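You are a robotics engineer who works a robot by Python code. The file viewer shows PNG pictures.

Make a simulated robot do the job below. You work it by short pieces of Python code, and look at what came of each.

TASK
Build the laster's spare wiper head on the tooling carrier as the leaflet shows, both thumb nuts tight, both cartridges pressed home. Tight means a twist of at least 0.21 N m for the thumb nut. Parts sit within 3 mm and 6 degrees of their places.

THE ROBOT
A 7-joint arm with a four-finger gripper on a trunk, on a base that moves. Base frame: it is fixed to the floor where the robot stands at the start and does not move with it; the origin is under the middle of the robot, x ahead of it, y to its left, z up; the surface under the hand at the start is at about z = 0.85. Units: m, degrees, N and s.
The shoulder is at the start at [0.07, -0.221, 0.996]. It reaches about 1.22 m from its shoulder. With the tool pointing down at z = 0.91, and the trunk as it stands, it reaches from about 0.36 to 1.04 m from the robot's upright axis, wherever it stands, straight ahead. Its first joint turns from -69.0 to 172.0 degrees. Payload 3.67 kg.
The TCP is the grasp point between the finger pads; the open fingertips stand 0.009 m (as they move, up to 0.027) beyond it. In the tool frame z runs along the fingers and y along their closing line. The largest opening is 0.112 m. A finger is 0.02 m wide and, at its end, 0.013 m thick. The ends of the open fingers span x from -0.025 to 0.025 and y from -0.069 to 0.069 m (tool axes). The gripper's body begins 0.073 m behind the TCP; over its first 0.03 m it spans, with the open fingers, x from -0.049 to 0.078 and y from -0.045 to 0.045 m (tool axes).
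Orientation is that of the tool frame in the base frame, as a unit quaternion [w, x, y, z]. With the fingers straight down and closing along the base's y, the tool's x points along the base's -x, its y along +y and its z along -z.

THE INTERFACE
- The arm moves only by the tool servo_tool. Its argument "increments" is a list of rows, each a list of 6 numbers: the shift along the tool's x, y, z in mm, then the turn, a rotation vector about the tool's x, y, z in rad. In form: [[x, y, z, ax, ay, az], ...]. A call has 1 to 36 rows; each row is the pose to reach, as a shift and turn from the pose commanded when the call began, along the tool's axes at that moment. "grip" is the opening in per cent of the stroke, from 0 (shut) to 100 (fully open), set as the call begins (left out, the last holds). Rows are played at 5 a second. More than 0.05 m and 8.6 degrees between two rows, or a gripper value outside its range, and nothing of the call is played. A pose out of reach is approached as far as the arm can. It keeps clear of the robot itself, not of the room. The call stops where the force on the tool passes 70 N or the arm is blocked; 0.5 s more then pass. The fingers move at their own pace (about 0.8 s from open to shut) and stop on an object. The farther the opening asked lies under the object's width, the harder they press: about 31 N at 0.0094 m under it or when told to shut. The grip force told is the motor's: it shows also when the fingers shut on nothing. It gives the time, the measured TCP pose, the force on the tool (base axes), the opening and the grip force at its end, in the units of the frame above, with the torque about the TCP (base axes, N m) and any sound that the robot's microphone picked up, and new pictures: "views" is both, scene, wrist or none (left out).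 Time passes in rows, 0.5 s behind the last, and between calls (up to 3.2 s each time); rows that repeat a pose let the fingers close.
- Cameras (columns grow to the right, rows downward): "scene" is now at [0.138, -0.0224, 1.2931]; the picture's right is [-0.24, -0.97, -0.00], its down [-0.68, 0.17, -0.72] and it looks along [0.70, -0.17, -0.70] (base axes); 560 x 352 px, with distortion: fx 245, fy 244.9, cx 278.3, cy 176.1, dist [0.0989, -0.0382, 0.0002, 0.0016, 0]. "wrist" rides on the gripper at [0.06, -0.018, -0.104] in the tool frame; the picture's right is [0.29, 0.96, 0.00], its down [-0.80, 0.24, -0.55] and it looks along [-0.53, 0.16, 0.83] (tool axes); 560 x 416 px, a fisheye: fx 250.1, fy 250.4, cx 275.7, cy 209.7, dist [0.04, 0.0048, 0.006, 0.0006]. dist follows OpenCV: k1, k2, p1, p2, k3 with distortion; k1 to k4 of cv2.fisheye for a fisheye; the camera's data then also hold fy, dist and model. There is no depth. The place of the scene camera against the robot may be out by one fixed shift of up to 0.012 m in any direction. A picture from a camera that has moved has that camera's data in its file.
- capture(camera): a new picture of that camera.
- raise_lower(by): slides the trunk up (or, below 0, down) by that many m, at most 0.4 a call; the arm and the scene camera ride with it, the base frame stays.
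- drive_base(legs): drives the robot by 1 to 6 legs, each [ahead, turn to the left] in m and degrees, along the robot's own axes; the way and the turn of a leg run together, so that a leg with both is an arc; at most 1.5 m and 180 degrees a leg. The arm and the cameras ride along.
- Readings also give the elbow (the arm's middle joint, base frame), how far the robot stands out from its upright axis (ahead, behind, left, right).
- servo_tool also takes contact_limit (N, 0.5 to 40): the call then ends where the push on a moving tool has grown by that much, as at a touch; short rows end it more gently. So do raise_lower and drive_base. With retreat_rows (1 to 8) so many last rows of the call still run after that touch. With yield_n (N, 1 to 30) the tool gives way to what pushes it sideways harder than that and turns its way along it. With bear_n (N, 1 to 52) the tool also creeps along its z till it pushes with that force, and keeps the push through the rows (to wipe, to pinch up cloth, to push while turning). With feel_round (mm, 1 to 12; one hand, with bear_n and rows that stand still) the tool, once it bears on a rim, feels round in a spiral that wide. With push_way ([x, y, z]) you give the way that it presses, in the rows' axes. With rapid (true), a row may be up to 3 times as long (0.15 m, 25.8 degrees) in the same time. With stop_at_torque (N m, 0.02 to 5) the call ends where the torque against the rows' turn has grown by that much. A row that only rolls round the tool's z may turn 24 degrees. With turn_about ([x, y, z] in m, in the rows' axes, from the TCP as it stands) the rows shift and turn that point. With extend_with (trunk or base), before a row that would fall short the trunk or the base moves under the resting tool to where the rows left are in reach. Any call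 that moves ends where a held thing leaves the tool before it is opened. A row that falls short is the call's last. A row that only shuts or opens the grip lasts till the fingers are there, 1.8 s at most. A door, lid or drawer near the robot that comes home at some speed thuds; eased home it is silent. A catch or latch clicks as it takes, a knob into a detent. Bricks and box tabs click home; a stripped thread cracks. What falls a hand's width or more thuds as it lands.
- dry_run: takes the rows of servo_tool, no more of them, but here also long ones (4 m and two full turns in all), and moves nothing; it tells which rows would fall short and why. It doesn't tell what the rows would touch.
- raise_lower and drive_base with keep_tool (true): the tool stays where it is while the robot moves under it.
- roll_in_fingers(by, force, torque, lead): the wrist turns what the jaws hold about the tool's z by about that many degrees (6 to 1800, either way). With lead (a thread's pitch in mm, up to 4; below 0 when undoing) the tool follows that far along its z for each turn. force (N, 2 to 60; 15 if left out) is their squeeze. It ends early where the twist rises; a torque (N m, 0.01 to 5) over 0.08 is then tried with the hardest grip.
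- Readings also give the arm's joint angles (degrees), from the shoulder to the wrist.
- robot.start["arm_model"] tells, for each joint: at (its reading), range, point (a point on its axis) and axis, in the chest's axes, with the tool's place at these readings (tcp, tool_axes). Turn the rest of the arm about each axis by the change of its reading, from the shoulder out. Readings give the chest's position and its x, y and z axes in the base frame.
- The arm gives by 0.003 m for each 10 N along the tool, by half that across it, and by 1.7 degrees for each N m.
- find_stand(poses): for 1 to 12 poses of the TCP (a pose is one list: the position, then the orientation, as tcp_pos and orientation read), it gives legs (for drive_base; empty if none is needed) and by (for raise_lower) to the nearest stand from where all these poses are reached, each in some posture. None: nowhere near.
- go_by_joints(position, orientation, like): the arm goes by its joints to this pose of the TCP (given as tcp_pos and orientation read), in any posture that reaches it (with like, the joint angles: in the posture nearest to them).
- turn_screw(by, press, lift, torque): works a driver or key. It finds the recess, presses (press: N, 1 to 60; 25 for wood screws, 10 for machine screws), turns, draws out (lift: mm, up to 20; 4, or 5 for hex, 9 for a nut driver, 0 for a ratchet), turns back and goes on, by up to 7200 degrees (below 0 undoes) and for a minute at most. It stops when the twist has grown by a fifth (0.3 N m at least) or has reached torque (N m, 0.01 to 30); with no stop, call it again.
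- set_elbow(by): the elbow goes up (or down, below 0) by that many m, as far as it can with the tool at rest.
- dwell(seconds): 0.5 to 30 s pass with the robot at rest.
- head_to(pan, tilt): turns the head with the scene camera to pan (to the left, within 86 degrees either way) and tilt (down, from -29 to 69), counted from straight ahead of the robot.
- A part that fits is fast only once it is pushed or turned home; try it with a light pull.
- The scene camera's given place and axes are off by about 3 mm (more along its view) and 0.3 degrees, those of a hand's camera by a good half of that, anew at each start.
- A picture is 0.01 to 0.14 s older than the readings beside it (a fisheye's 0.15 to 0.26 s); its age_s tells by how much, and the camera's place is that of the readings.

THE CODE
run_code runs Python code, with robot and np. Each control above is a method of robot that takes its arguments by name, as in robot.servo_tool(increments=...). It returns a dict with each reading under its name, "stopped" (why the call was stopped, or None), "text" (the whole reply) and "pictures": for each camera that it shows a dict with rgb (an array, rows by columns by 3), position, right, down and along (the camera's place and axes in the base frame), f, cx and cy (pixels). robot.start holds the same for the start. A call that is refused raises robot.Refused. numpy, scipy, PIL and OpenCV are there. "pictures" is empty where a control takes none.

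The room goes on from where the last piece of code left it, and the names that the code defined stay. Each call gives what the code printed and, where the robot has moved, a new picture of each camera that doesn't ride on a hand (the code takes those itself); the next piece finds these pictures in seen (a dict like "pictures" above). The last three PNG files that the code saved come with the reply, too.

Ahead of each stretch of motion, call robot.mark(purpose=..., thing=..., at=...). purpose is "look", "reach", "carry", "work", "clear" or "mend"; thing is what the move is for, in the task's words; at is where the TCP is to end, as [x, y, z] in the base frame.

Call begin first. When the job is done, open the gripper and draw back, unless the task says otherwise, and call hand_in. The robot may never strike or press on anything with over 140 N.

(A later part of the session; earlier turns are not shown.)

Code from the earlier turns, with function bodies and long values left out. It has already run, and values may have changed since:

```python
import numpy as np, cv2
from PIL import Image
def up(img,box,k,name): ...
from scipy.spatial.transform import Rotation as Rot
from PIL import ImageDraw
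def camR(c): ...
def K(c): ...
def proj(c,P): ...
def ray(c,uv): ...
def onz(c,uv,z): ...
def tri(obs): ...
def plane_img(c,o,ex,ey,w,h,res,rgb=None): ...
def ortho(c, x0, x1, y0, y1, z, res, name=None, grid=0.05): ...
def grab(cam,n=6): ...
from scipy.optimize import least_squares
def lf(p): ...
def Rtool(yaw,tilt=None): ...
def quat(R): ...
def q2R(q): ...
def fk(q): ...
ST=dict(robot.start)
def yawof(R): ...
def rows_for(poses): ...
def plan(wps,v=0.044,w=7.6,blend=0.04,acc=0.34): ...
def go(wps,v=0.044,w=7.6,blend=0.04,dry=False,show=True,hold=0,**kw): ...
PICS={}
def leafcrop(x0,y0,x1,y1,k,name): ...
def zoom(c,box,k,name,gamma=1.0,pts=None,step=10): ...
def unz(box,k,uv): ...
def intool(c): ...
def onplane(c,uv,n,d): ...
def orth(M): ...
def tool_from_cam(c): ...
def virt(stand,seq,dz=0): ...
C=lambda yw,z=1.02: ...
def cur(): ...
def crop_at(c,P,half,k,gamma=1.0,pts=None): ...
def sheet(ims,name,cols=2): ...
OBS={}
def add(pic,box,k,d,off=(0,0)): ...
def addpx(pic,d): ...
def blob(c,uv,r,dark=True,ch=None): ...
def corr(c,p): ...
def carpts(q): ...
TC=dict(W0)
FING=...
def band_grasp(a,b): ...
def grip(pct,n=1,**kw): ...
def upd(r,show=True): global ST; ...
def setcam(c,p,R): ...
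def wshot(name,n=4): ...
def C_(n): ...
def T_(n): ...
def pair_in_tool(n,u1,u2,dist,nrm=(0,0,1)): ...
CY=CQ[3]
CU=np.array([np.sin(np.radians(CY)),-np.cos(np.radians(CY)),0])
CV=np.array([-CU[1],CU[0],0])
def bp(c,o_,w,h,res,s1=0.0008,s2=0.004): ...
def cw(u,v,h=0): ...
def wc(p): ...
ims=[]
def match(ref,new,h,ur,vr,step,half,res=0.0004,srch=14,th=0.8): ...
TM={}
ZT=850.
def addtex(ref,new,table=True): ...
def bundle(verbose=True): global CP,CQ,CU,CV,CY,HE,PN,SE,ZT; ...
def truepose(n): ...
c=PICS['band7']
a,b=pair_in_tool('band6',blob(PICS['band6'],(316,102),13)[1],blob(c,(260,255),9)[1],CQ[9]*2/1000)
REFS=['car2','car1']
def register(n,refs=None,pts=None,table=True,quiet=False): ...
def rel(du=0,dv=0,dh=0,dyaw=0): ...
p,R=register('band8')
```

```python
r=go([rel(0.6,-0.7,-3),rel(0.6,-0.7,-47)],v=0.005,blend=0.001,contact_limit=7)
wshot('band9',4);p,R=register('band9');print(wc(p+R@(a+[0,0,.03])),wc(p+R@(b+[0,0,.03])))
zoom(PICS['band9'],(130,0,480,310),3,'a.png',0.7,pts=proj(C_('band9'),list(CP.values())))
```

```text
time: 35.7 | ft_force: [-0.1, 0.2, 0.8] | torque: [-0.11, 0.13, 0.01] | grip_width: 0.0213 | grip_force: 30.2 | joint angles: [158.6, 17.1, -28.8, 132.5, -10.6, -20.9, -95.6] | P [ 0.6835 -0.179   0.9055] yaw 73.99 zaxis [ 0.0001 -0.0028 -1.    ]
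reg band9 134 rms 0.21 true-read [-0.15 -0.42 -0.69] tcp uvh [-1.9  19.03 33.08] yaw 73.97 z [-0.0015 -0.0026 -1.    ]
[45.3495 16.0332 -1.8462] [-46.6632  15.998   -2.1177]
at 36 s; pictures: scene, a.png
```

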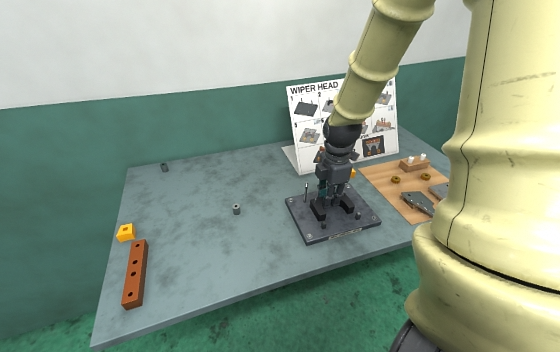

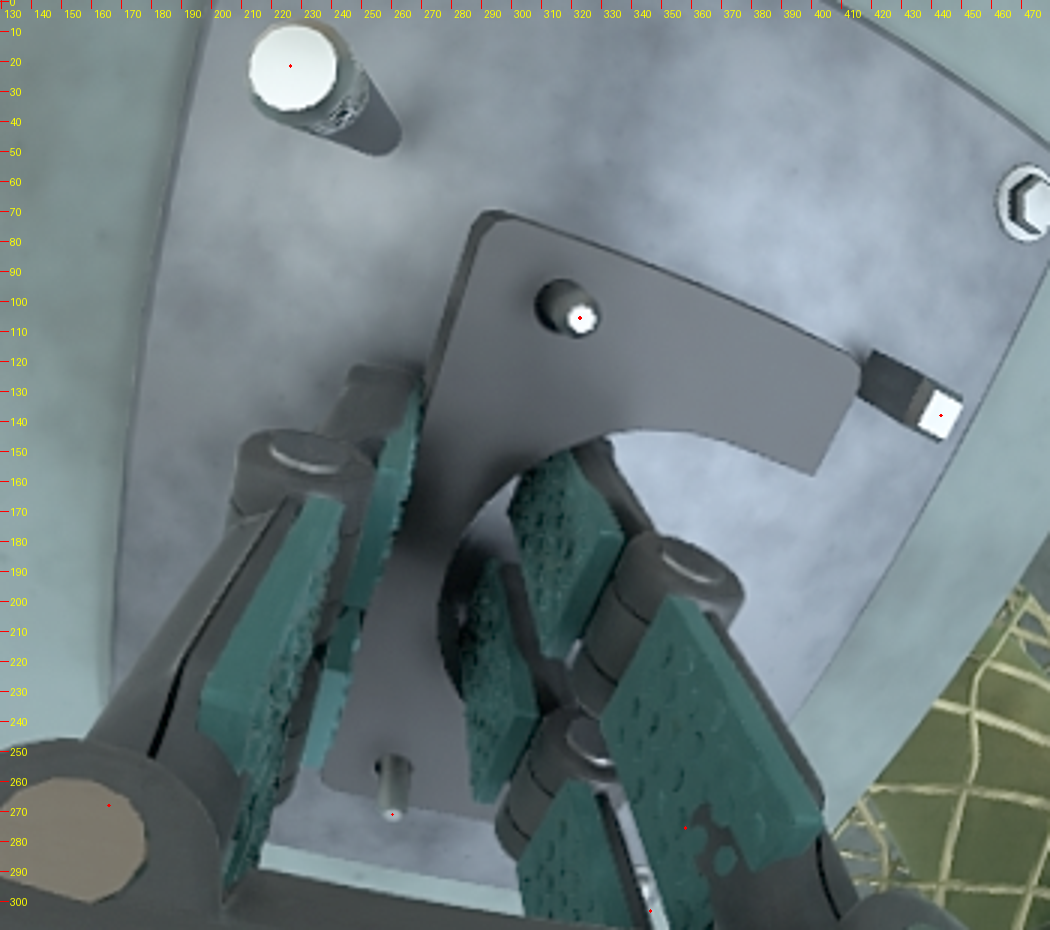

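```python
c=PICS['band9'];addpx('band9',dict(studR=blob(c,(227,22),19,False)[0],dowR=blob(c,(323,106),8,False)[0],pegR=blob(c,(443,138),11,False)[0],dowL=(260.3,271)))
p,R=cur()
robot.mark(purpose='clear',thing='toe band (black U part)',at=list(p+[0,0,0.1]))
grip(36)
g=np.array([0.757,-0.357,0.935])
robot.mark(purpose='reach',thing='yellow side pad',at=[g[0],g[1],0.887])
go([(p+[0,0,0.105],None),([g[0],g[1],1.01],Rtool(-22)),(g,None)],v=0.036,blend=0.03)
c=wshot('padA1',6);zoom(c,(170,40,430,310),4,'a.png');ortho(C_('padA1'),0.72,0.80,-0.40,-0.32,0.88,0.0001,'b.png',0.01)
```

```text
time: 36.8 | ft_force: [0.6, -0.5, 0.4] | mean force: [2.45, -0.74, 0.6] | torque: [0.0, 0.02, 0.0] | grip_width: 0.0396 | grip_force: 0.1 | joint angles: [158.7, 17.4, -28.8, 132.5, -10.5, -20.9, -95.5] | P [ 0.6826 -0.179   0.9044] yaw 73.77 zaxis [-0.0012  0.0029 -1.    ]
time: 41.9 | ft_force: [-0.2, 0.1, 0.6] | torque: [-0.04, 0.01, 0.0] | grip_width: 0.0396 | grip_force: 0.1 | joint angles: [143.9, 12.8, -45.5, 109.3, 27.3, -39.5, -42.7] | P [ 0.7595 -0.3588  0.936 ] yaw -21.92 zaxis [-0.002  -0.0032 -1.    ]
at 42 s; pictures: scene, a.png, b.png
```

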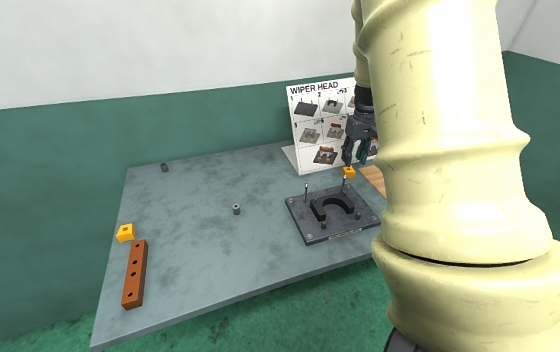

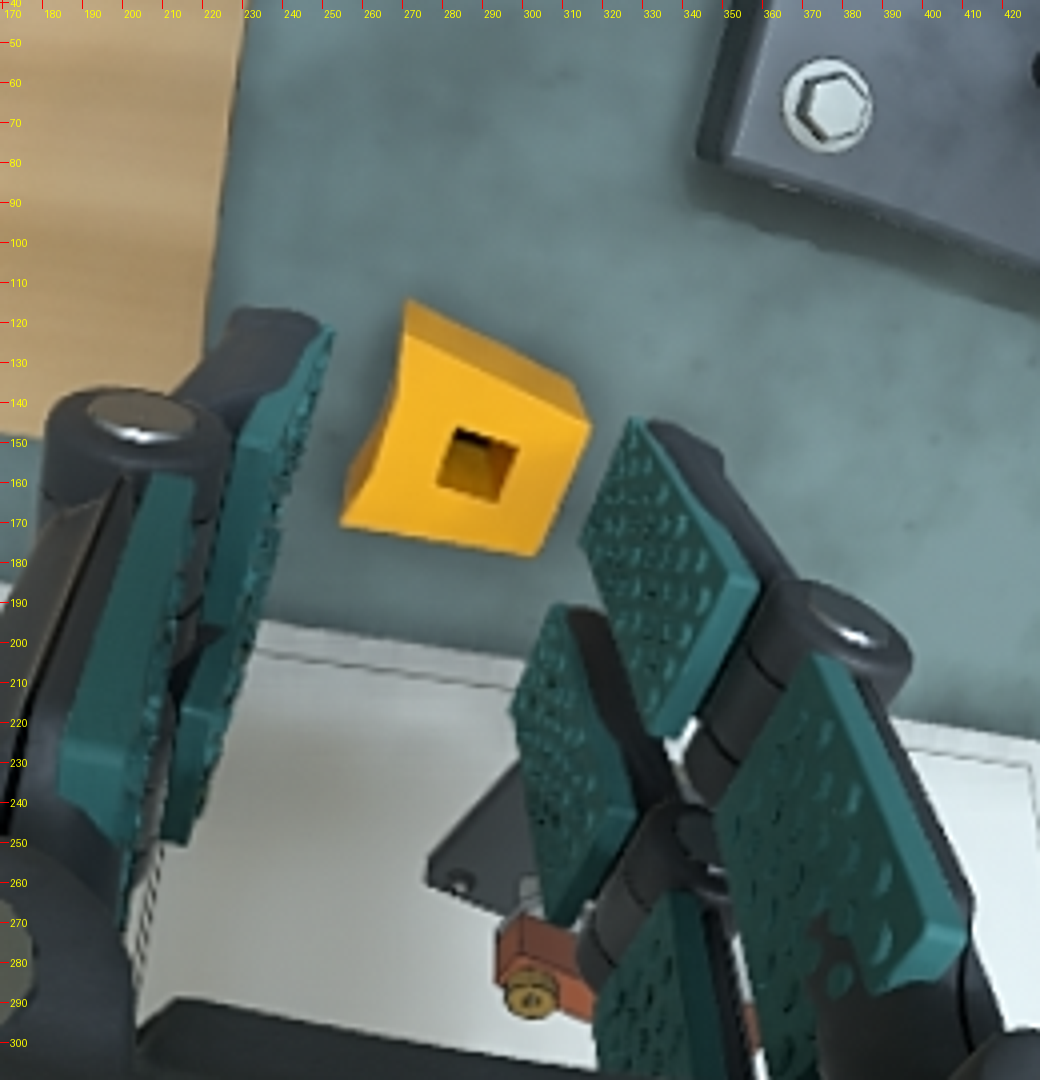

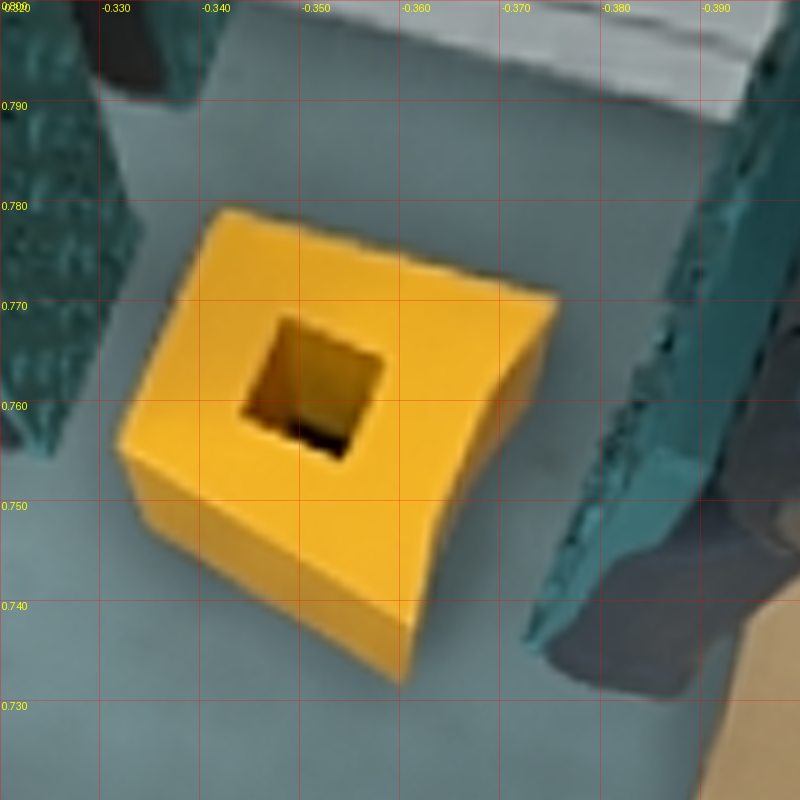

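```python
def o2px(n,x1,y1,z,res,uv):
    uv=np.atleast_2d(uv);return proj(C_(n),np.c_[x1-uv[:,1]*res,y1-uv[:,0]*res,np.full(len(uv),z)])
px=o2px('padA1',0.80,-0.32,0.88,0.0001,[(222,207),(116,444),(412,625),(562,297),(145,524),(405,686),(285,316),(241,414),(342,460),(386,361)])
register('padA1',refs=['car1','W0']);c=C_('padA1')
bt=onz(c,px[4:6],ZT/1000);print(bt)
for z in (0.88,0.883,0.886): print(z,onz(c,px[1:3],z).ravel())
for i,uv in enumerate([(656,937),(714,893),(640,832),(562,893)]): print(tri([(c,px[i]),(C_('board1'),unz((150,90),5,uv))]))
```

```text
reg padA1 194 rms 0.18 true-read [ 0.85 -0.99 -1.34] tcp uvh [150.54 142.39  62.99] yaw -21.97 z [-0.002  -0.0046 -1.    ]
[[ 0.7568 -0.3323  0.8518]
 [ 0.7379 -0.3627  0.8518]]
0.88 [ 0.756  -0.3329  0.88    0.738  -0.3622  0.88  ]
0.883 [ 0.7549 -0.3333  0.883   0.7373 -0.362   0.883 ]
0.886 [ 0.7538 -0.3337  0.886   0.7365 -0.3619  0.886 ]
(array([ 0.7801, -0.3432,  0.8786]), [array([ 0.1, -0.1]), array([-0.1,  0. ])])
(array([ 0.7569, -0.3319,  0.8769]), [array([ 0.7, -0.3]), array([-0.4,  0. ])])
(array([ 0.7387, -0.3618,  0.8758]), [array([ 0.9, -0.6]), array([-0.4,  0.1])])
(array([ 0.7721, -0.3771,  0.8756]), [array([ 0.7, -0.6]), array([-0.4,  0.2])])
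at 42 s; pictures: none, as the robot has not moved
```

```python
def pad_pose(P):
    nb=(P[0]+P[1])/2;wd=(P[2]+P[3])/2;e=(P[0]-P[1])+(P[3]-P[2]);e/=np.linalg.norm(e); f=(wd-nb)/np.linalg.norm(wd-nb)
    n_=f-(f@e)*e; d=(n_/np.linalg.norm(n_)*2+f);d/=np.linalg.norm(d)
    return (nb+wd)/2,d,np.linalg.norm(wd-nb)
P=onz(c,px,0.878);m,d,wd=pad_pose(P);az=np.degrees(np.arctan2(d[1],d[0]));print(m,az,wd,P[6:].mean(0),(P[6:].mean(0)-m)@d,np.linalg.norm(P[6]-P[7]),np.linalg.norm(P[7]-P[8]),np.linalg.norm(P[0]-P[1]),np.linalg.norm(P[2]-P[3]))
def tocmd(n,p,R):
    # pose given in the registered frame of picture n -> pose in the frame of the present readings
    pt_,Rt=truepose(n);p0,R0=cur();M=R0@Rt.T;return p0+M@(np.asarray(p)-pt_),M@R
R=Rtool(az+90);g=m+R[:,0]*0.0033;g[2]=0.885
robot.mark(purpose='reach',thing='yellow side pad',at=list(g))
r=go([tocmd('padA1',g+[0,0,0.028],R),tocmd('padA1',g,R)],v=0.005,blend=0.01,contact_limit=8,grip=48)
c=wshot('padA2',2);zoom(c,(170,40,430,310),3,'a.png',pts=proj(C_(c),P))
```

```text
[ 0.7618 -0.3539  0.878 ] -113.98659707765208 0.03470032505271845 [ 0.7623 -0.3524  0.878 ] -0.0015566626388162804 0.010787701405220423 0.011140571863633429 0.02606960656031449 0.03622665038770818
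time: 45.0 | ft_force: [-0.1, 0.8, 0.3] | torque: [0.0, -0.01, 0.02] | grip_width: 0.0534 | grip_force: 0.1 | joint angles: [141.1, 15.2, -42.9, 110.5, 29.5, -34.7, -42.3] | P [ 0.7571 -0.3494  0.8856] yaw -23.91 zaxis [-0.0007  0.0047 -1.    ]
at 45 s; pictures: scene, a.png
```

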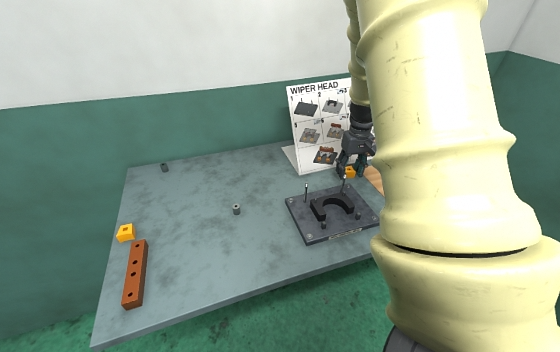

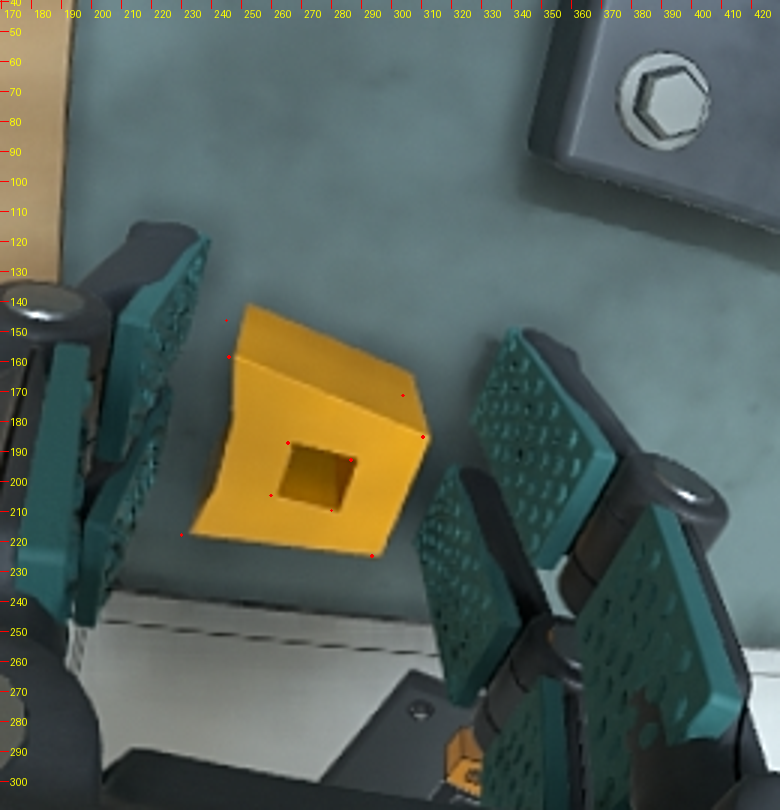

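```python
grip(0)
wshot('padA3',4);p,R=register('padA3',refs=['car1','padA1']);PADZ=p[2]-ZT/1000;print(PADZ)
R=Rtool(CY);tg=CP['pegL']+[0,0,0.008]-R@np.array([-0.0033,0.0015,PADZ])
robot.mark(purpose='carry',thing='yellow side pad',at=[tg[0],tg[1],0.905])
p,_=cur()
assert 0.028<ST['grip_width']<0.038
go([([p[0]-0.005,p[1],1.003],None),([tg[0],tg[1],1.003],R),(tg,R)],v=0.036,blend=0.03)
c=wshot('padA4',6);register('padA4');zoom(c,(130,0,480,310),3,'a.png',0.8,pts=proj(C_('padA4'),list(CP.values())))
def toolortho(n,z,name,cx=0,cy=0,half=0.03,res=0.00006):
    w=int(2*half/res);im=Image.fromarray(plane_img(T_(n),[cx-half,cy+half,z],[0,-1,0],[1,0,0],w,w,res));d=ImageDraw.Draw(im,'RGBA')
    for k in np.arange(-0.15,0.15,0.01):
        v=(k-cx+half)/res;d.line([(0,v),(w,v)],fill=(255,0,0,70));d.text((2,v),'x%.0f'%(k*1000),fill=(255,255,255))
        u=(cy+half-k)/res;d.line([(u,0),(u,w)],fill=(255,0,0,70));d.text((u+2,2),'y%.0f'%(k*1000),fill=(255,255,255))
    if name: im.save(name)
    return im
toolortho('padA4',PADZ-0.026,'b.png')
```

```text
time: 46.0 | ft_force: [-0.9, 0.9, 1.4] | mean force: [-0.52, 0.47, 0.74] | torque: [0.0, 0.02, 0.01] | grip_width: 0.0351 | grip_force: 31.0 | joint angles: [141.1, 15.2, -42.9, 110.4, 29.5, -34.8, -42.3] | P [ 0.757  -0.3492  0.8859] yaw -23.90 zaxis [-0.0011  0.0061 -1.    ]
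reg padA3 244 rms 0.16 true-read [-0.01 -1.41 -0.21] tcp uvh [142.65 136.67  13.98] yaw -23.89 z [-0.0004  0.0029 -1.    ]
0.03383892414369516
time: 49.5 | ft_force: [-0.3, -0.5, 0.1] | torque: [-0.02, -0.03, 0.0] | grip_width: 0.0351 | grip_force: 30.9 | joint angles: [158.5, -1.2, -32.7, 143.9, 35.8, -21.9, -47.0] | P [ 0.6209 -0.1097  0.9341] yaw -15.76 zaxis [ 0.0053  0.0022 -1.    ]
reg padA4 160 rms 0.15 true-read [-0.02 -0.62 -0.23] tcp uvh [-51.36 -60.01  62.18] yaw -15.78 z [ 0.0044  0.001  -1.    ]
at 49 s; pictures: scene, a.png, b.png
```

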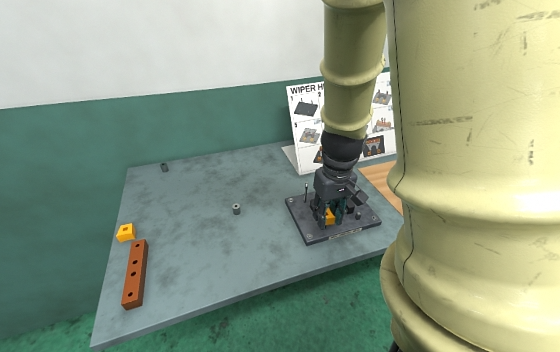

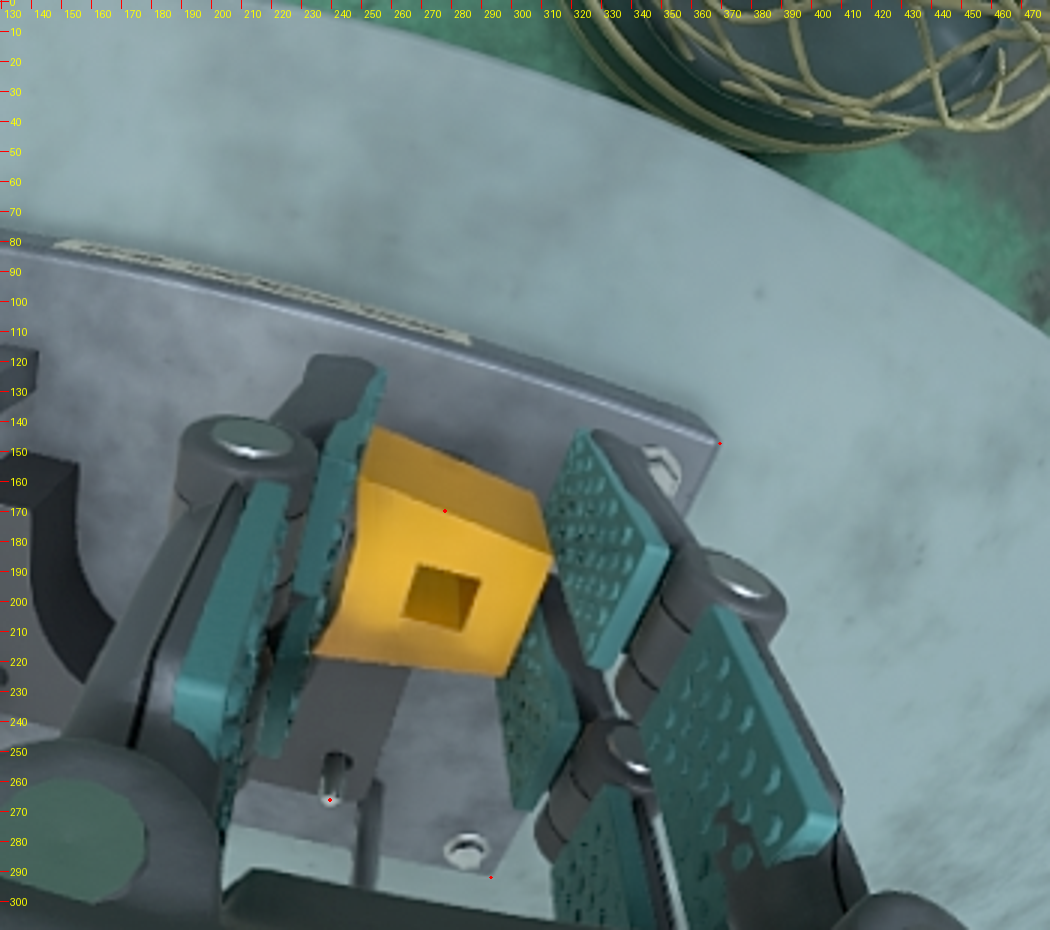

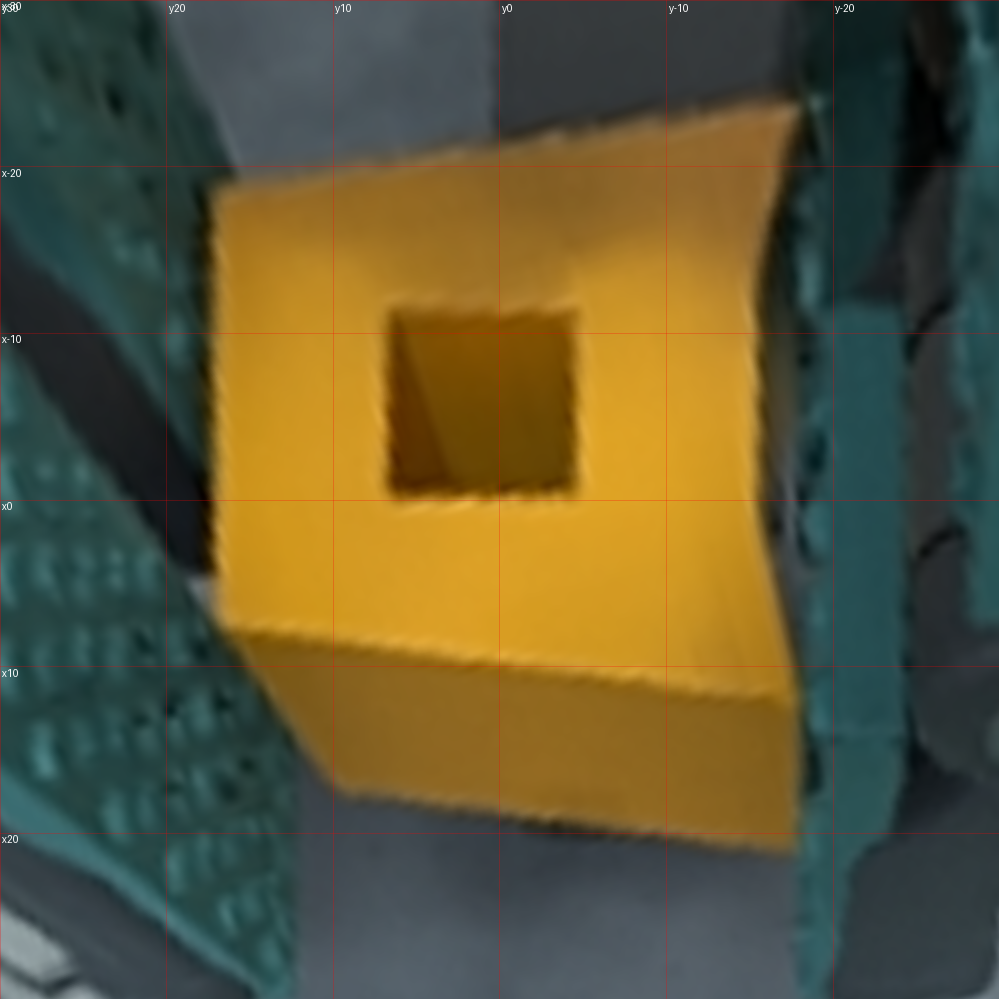

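```python
def t2px(n,z,uv,cx=0,cy=0,half=0.03,res=0.00006):
    uv=np.atleast_2d(uv);return proj(T_(n),np.c_[cx-half+uv[:,1]*res,cy+half-uv[:,0]*res,np.full(len(uv),z)])
px=t2px('padA4',PADZ-0.026,[(214,187),(217,627),(797,703),(802,97),(337,790),(797,854),(388,311),(388,496),(578,496),(578,311)]);t=T_('padA4')
print(onz(t,px[4:6],PADZ).ravel())
for z in (0.006,0.007,0.008,0.009): P=onz(t,px,z);print(z,P[1:3].ravel(),P[6:].mean(0),pad_pose(P)[2],np.linalg.norm(P[2]-P[3]))
hole=onz(t,px,PADZ-0.026)[6:].mean(0)+[0,0,0.026]
p,R=truepose('padA4');e=wc(CP['pegL'])-wc(p+R@hole);print(e)
go([rel(e[0],e[1],-5),rel(e[0],e[1],-30)],v=0.005,blend=0.001,dry=True)
print(ST['text'])
```

```text
[ 0.0077  0.0165  0.0338  0.0124 -0.0176  0.0338]
0.006 [ 0.0085  0.0164  0.006   0.013  -0.0178  0.006 ] [-0.0047  0.0007  0.006 ] 0.03446039077463589 0.035757204759651474
0.007 [ 0.008   0.0167  0.007   0.0125 -0.0178  0.007 ] [-0.0053  0.0009  0.007 ] 0.03477694883400144 0.03608567553704566
0.008 [ 0.0075  0.017   0.008   0.0121 -0.0178  0.008 ] [-0.0059  0.001   0.008 ] 0.035093506893367 0.03641414631443984
0.009 [ 0.0071  0.0174  0.009   0.0117 -0.0178  0.009 ] [-0.0065  0.0012  0.009 ] 0.035410064952732544 0.03674261709183402
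[-0.4837 -2.0073 -6.0609]
9 every row is in reach
time: 49.5
tcp_pos: [0.622, -0.1093, 0.9349]
orientation: [0.002, 0.137, 0.991, 0.002]
ft_force: [-0.3, -0.5, 0.1]
torque: [-0.02, -0.03, 0.0]
grip_width: 0.0351
grip_force: 30.9
joint angles: [158.5, -1.2, -32.7, 143.9, 35.8, -21.9, -47.0]
elbow: [0.5031, 0.0647, 1.5903]
joints allow a turn about the tool's z of: [70.0, -190.0]
trunk travel left (down, up): [-0.564, 0.276]
robot x, y, heading: [0.2096, 0.2881, 1.8]
stands out: [0.464, 0.28, 0.3, 0.474]
chest position: [0.2075, 0.2859, 1.1159]
chest axes: [[0.9996, 0.0273, -0.0002], [-0.0273, 0.9996, 0.0003], [0.0002, -0.0003, 1.0]]
head pan, tilt: [-36.0, 40.0]
at 49 s; pictures: scene
```

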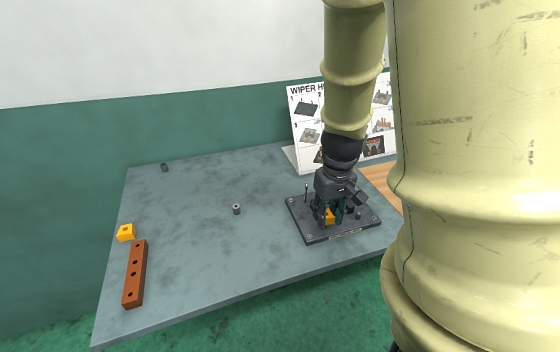

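```python
hole[0]=-0.00555
go([rel(-0.45,-1.8,-4)],v=0.008)
wshot('padA5',4);p,R=register('padA5');e=wc(CP['pegL'])-wc(p+R@hole);print(e)
if np.abs(e[:2]).max()<1.2:
    r=go([rel(e[0]*.7,e[1]*.7,-2),rel(e[0]*.7,e[1]*.7,e[2]-CQ[14]-0.8)],v=0.005,blend=0.001,contact_limit=7)
    wshot('padA6',4);p,R=register('padA6');print(wc(p+R@hole))
    zoom(PICS['padA6'],(130,0,480,310),3,'a.png',0.8)
```

```text
time: 50.4 | ft_force: [-0.1, -0.1, -0.8] | torque: [0.0, 0.04, 0.01] | grip_width: 0.0351 | grip_force: 30.6 | joint angles: [158.2, -0.5, -32.4, 144.0, 36.0, -21.0, -47.1] | P [ 0.62   -0.1104  0.9296] yaw -15.82 zaxis [ 0.0049  0.0017 -1.    ]
reg padA5 159 rms 0.15 true-read [ 0.35 -0.33 -0.38] tcp uvh [-50.78 -60.38  57.56] yaw -15.84 z [ 0.0058 -0.0003 -1.    ]
[-1.1007 -1.4535 -1.4464]
at 50 s; pictures: scene
```

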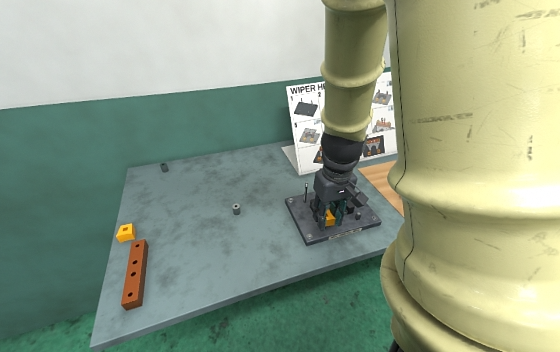

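```python
r=upd(robot.drive_base(legs=[[-0.03,0]],keep_tool=True,contact_limit=6));print(r['robot x, y, heading'])
wshot('padA5',4);p,R=register('padA5');e=wc(CP['pegL'])-wc(p+R@hole);print(e)
toolortho('padA5',PADZ-0.026,'b.png')
```

```text
time: 51.9 | ft_force: [-0.1, 0.7, -0.5] | torque: [-0.02, -0.01, -0.04] | grip_width: 0.0351 | grip_force: 30.3 | joint angles: [156.3, -1.6, -31.0, 140.8, 36.2, -23.1, -44.9] | P [ 0.6191 -0.1099  0.9297] yaw -15.80 zaxis [ 0.0071  0.0011 -1.    ]
[0.1759, 0.2846, 1.6]
reg padA5 147 rms 0.14 true-read [ 1.45 -0.67 -0.9 ] tcp uvh [-50.95 -60.24  57.06] yaw -15.87 z [ 0.0054  0.0005 -1.    ]
[-0.9116 -1.5735 -0.9501]
at 52 s; pictures: scene, b.png
```

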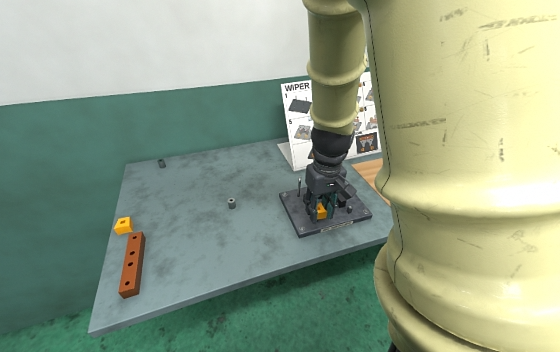

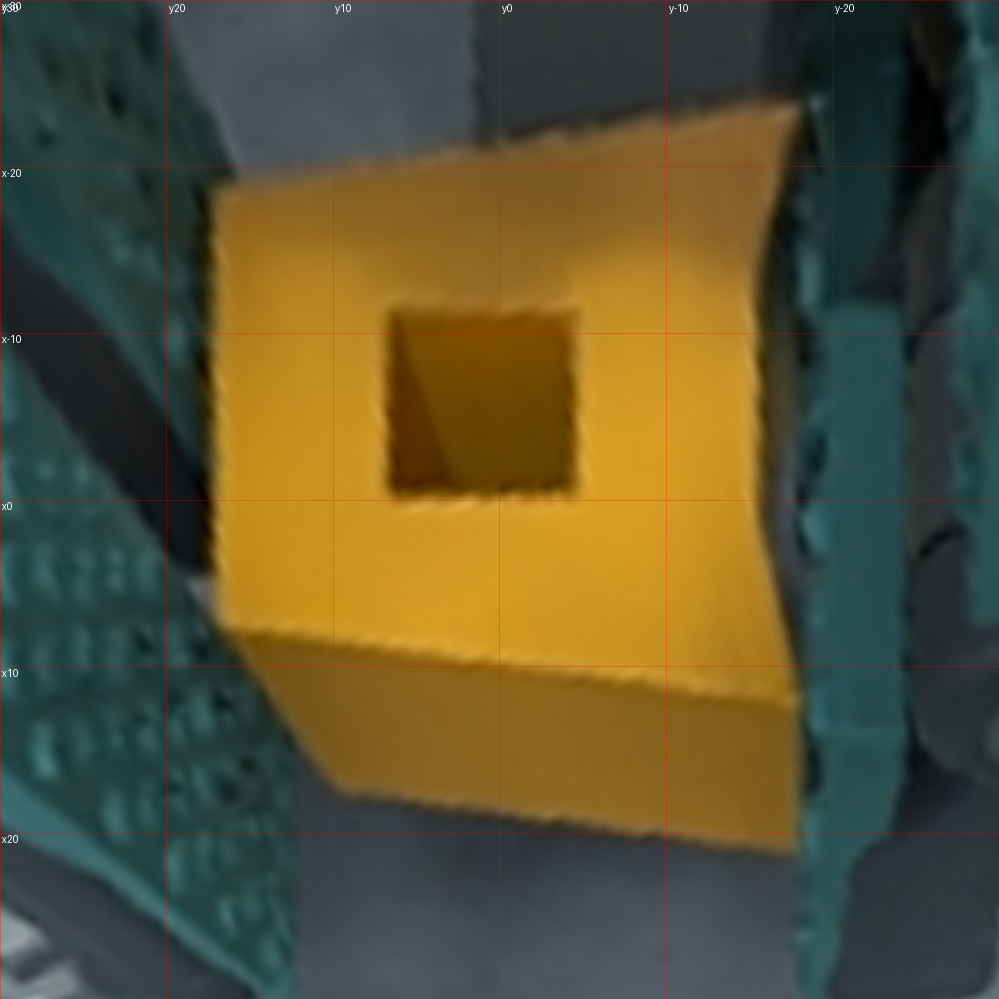

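```python
def lower(e,depth,first=0.5,step=5.,lim=7,dyaw=0,**kw):
    hs=[-first]+list(-np.linspace(first,depth,int(np.ceil((depth-first)/step))+1)[1:]); hs.insert(1,hs[0]-min(1.5,(depth-first)/2))
    return upd(robot.servo_tool(increments=rows_for([rel(e[0],e[1],h,dyaw) for h in hs]),contact_limit=lim,**kw))
r=lower(e,-e[2]+CQ[14]+0.8,first=0)
wshot('padA6',4);p,R=register('padA6');print(wc(p+R@hole))
zoom(PICS['padA6'],(130,0,480,310),3,'a.png',0.8)
```

```text
time: 54.1 | ft_force: [2.3, -0.5, 1.5] | torque: [0.0, -0.04, 0.0] | grip_width: 0.0351 | grip_force: 31.2 | joint angles: [154.5, 1.5, -29.3, 141.2, 37.0, -18.8, -45.5] | stopped in row 7: the force on the tool changed by as much as was asked; the commanded pose now lies on the row's line, as far along as the tool got | P [ 0.6191 -0.1081  0.9055] yaw -15.89 zaxis [ 0.0074  0.0003 -1.    ]
reg padA6 152 rms 0.17 true-read [-0.21 -0.86  0.15] tcp uvh [-52.06 -62.25  33.97] yaw -15.90 z [ 0.0069 -0.0009 -1.    ]
[-53.108  -56.4665   0.1697]
at 54 s; pictures: scene, a.png
```

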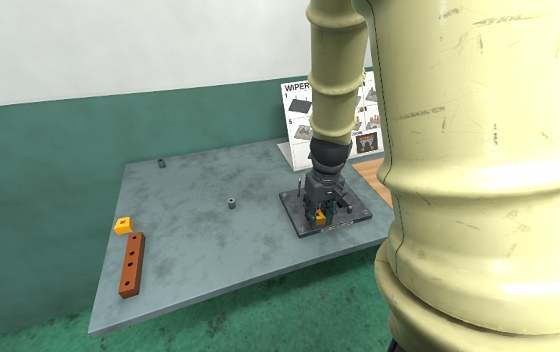

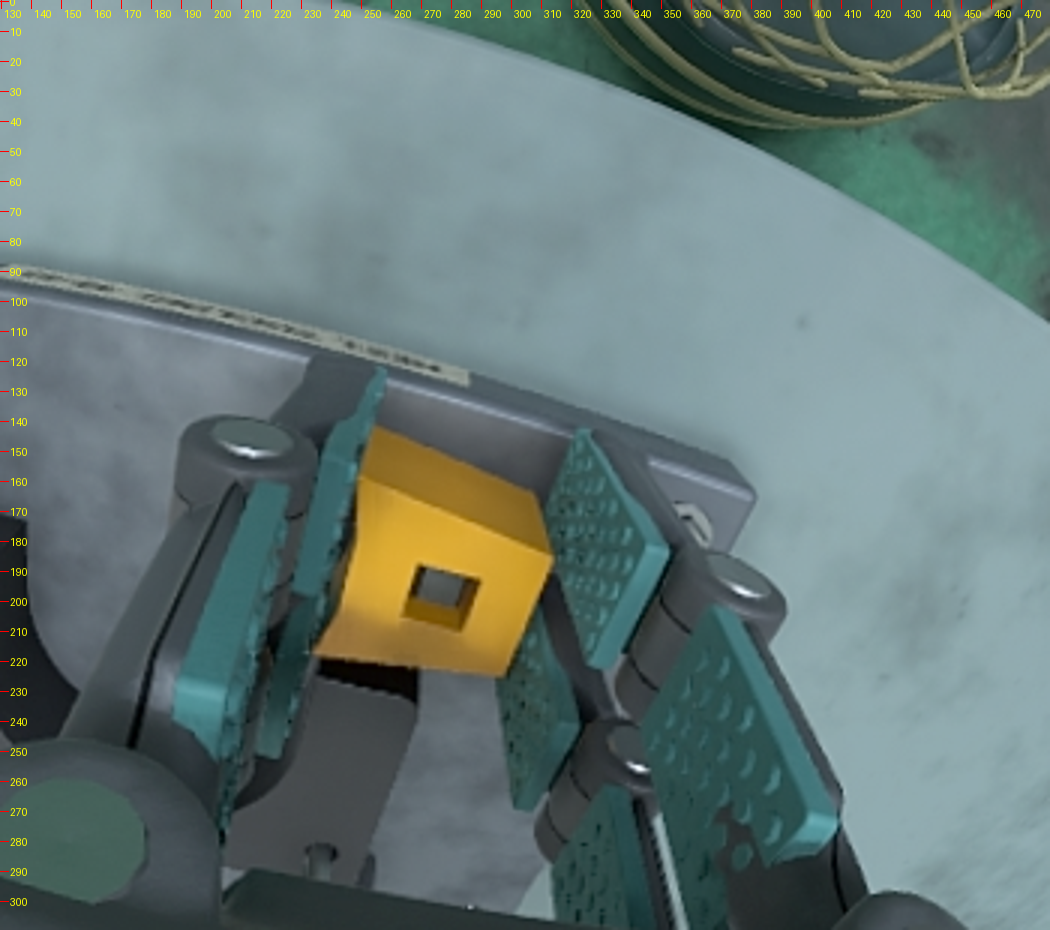

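```python
PICS['S2']=grab('scene',8)
ims=[ortho(C_(n),0.68,0.98,0.25,0.43,0.878,0.0003,None,0.02) for n in ['S1','S2','car1']];sheet(ims,'a.png',3)
for n,uv in [('near',(707.5/3-.5,619/3-.5)),('far',(489/3-.5,493/3-.5))]: print(n,onz(C_('S1'),uv,0.88))
```

```text
near [0.8256 0.0546 0.88  ]
far [1.1556 0.1725 0.88  ]
at 54 s; pictures: a.png
```

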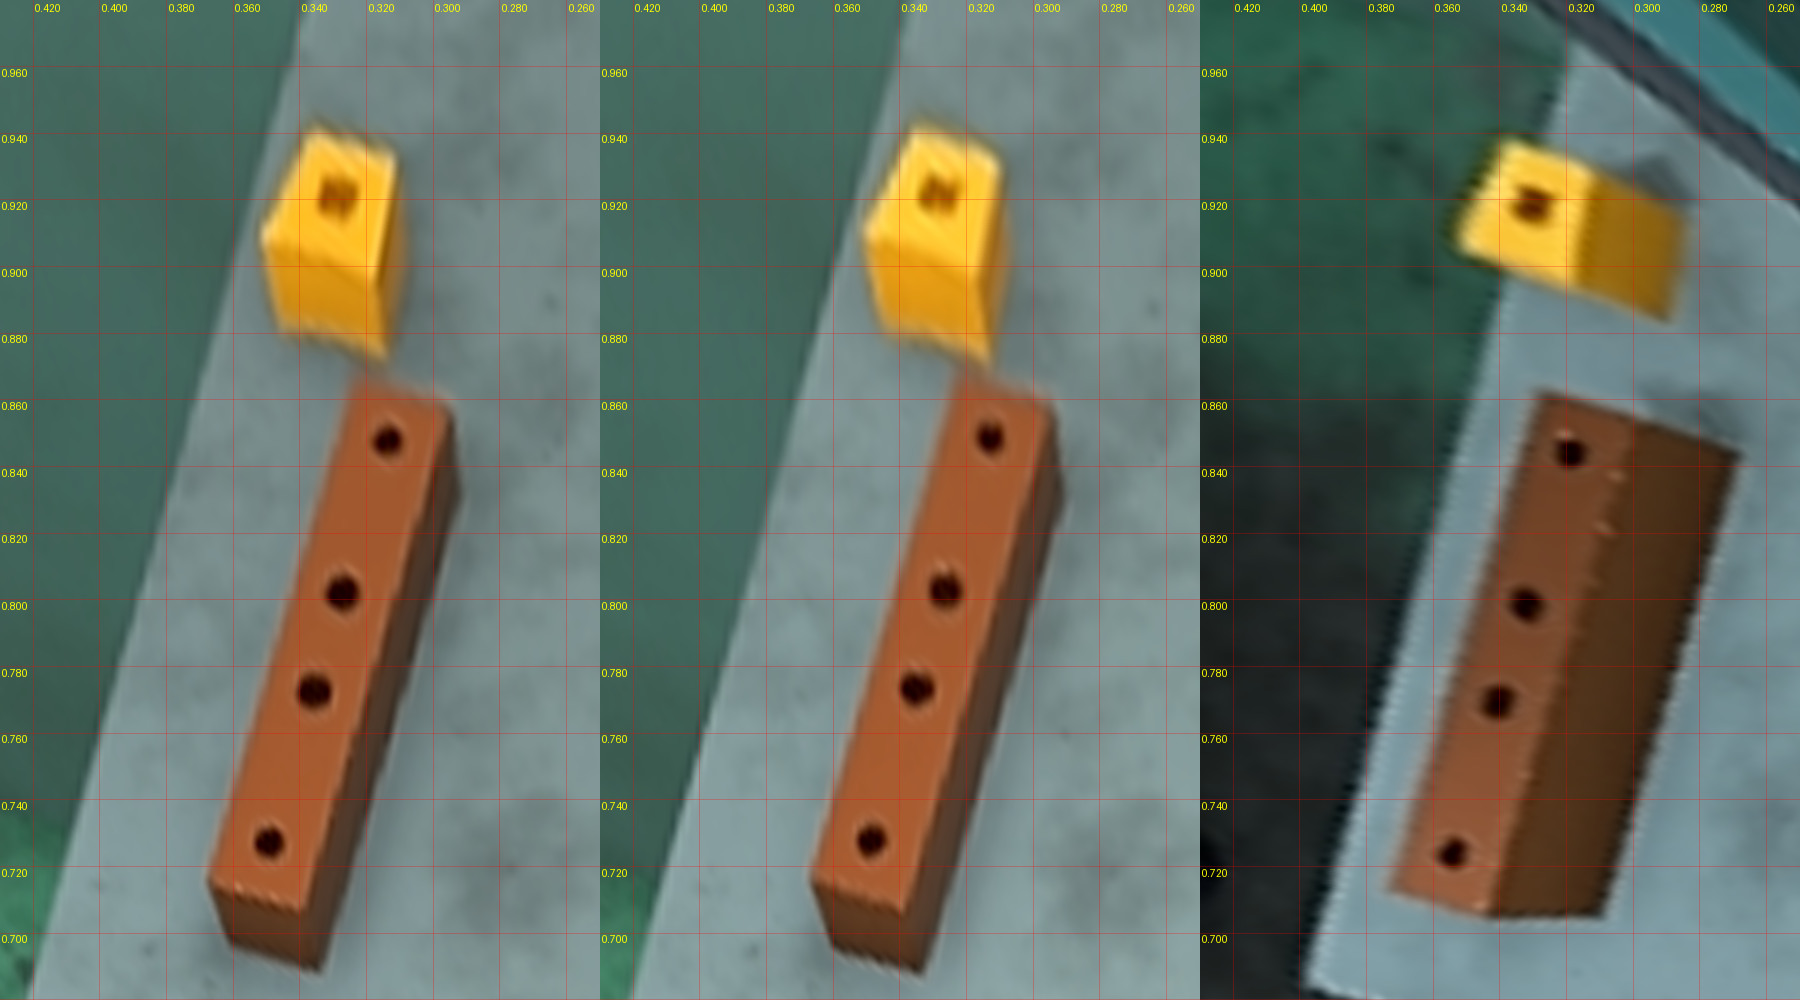

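```python
p,R=cur();g=np.array([0.918,0.326,0.93])
wp=[(p+[0,0,0.07],None),([g[0],g[1],0.98],Rtool(72)),(g,None)]
go(wp,dry=True)
robot.mark(purpose='clear',thing='yellow side pad',at=list(p+[0,0,0.07]))
grip(42)
if 'every row' in robot.dry_run(increments=rows_for(plan(wp,0.04,7.6,0.03)))['text']:
    robot.mark(purpose='reach',thing='second yellow side pad',at=[g[0],g[1],0.885])
    go(wp,v=0.04,blend=0.03)
    c=wshot('padB1',6);zoom(c,(170,40,430,310),3,'a.png');ortho(C_('padB1'),0.85,0.96,0.28,0.38,0.878,0.0001,'b.png',0.01)
```

```text
17 every row is in reach
time: 55.3 | ft_force: [0.3, 0.3, 0.5] | mean force: [0.76, -0.21, 0.35] | torque: [0.01, 0.0, -0.03] | grip_width: 0.047 | grip_force: 0.0 | joint angles: [154.5, 1.5, -29.2, 141.2, 37.1, -18.7, -45.5] | P [ 0.6181 -0.1078  0.9053] yaw -15.89 zaxis [ 0.008   0.0014 -1.    ]
time: 59.5 | ft_force: [0.1, 0.2, 0.5] | torque: [0.01, -0.03, 0.03] | grip_width: 0.047 | grip_force: 0.0 | joint angles: [141.0, -13.8, 14.5, 97.4, 1.5, -41.7, -51.9] | P [0.9184 0.3263 0.9288] yaw 72.07 zaxis [ 0.0007 -0.0037 -1.    ]
at 59 s; pictures: scene, a.png, b.png
```

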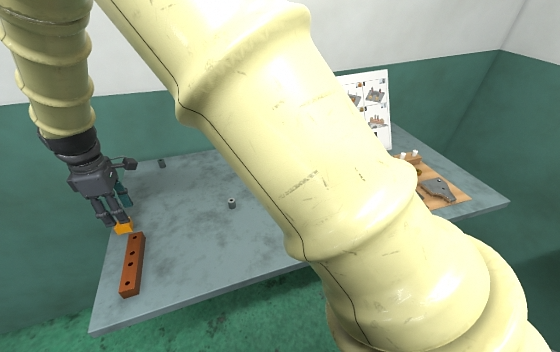

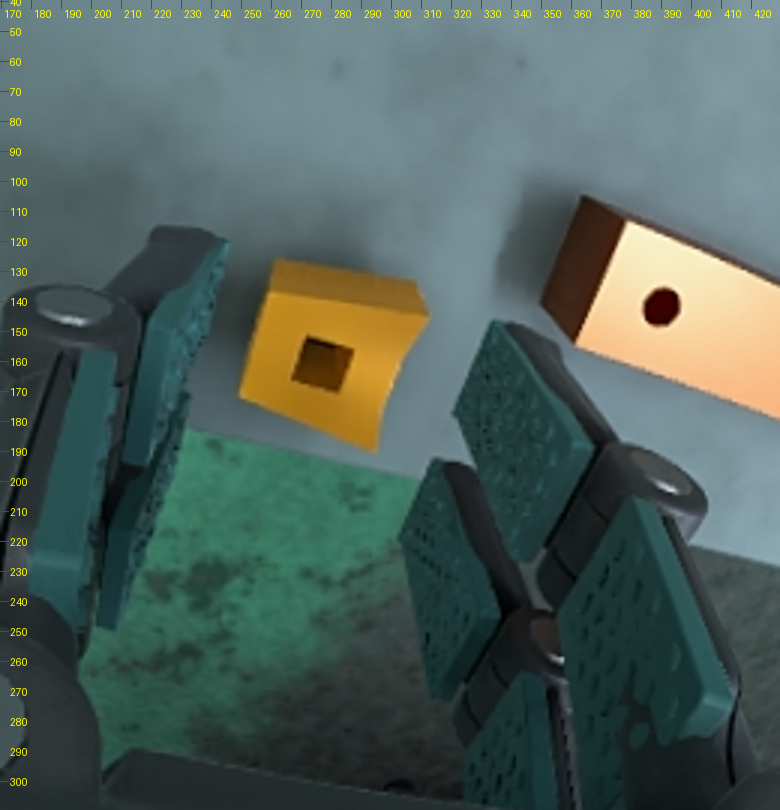

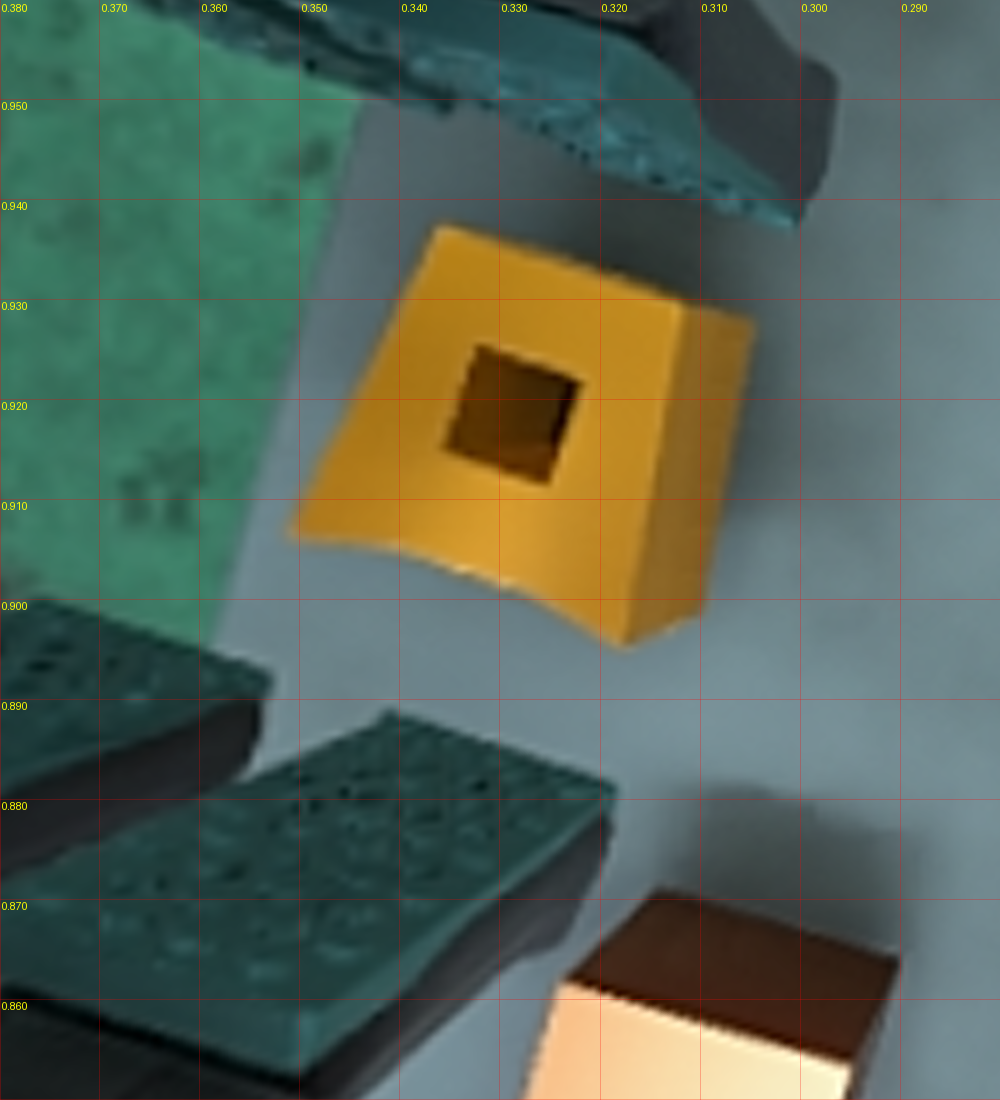

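```python
px=o2px('padB1',0.96,0.38,0.878,0.0001,[(438,224),(684,303),(623,648),(286,537),(478,344),(582,381),(549,486),(443,448)]);c=C_('padB1')
P=onz(c,px,0.878);m,d,wd=pad_pose(P);print(wd,np.linalg.norm(P[2]-P[3]),np.linalg.norm(P[0]-P[1]))
zt=0.877;P=onz(c,px,zt);m,d,wd=pad_pose(P);az=np.degrees(np.arctan2(d[1],d[0]));print(m,az)
R=Rtool(az-90);g=m+R[:,0]*0.0045;g[2]=0.8845
r=go([(g+[0,0,0.028],R),(g,R)],v=0.005,blend=0.01,contact_limit=8)
c=wshot('padB2',2);u=proj(C_(c),P[4:].mean(0))[0];e=blob(c,u,17,ch=0)[0]-u;print(e)
if not r['stopped'] and np.abs(e).max()<7: grip(0)
c=wshot('padB3',4);zoom(c,(170,40,430,310),3,'a.png',pts=proj(C_(c),P));toolortho('padB3',0.0075,'b.png')
```

```text
0.03458081115300802 0.035480980820715775 0.025837376027762586
[0.9172 0.3296 0.877 ] 161.98705854257702
time: 62.0 | ft_force: [-0.2, -0.6, 0.5] | torque: [0.02, 0.03, -0.03] | grip_width: 0.047 | grip_force: 0.1 | joint angles: [137.2, -12.8, 15.6, 98.0, -2.8, -37.9, -48.4] | P [0.9156 0.3265 0.8845] yaw 71.96 zaxis [-0.001 -0.004 -1.   ]
[-1.4338 -0.1796]
time: 63.0 | ft_force: [-0.5, -0.5, -1.1] | mean force: [-0.16, 0.72, 0.43] | torque: [0.04, -0.01, 0.01] | grip_width: 0.035 | grip_force: 30.7 | joint angles: [137.1, -12.5, 15.7, 97.8, -2.6, -38.2, -48.6] | P [0.916  0.3265 0.8846] yaw 71.88 zaxis [-0.0047  0.0007 -1.    ]
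at 63 s; pictures: scene, a.png, b.png
```

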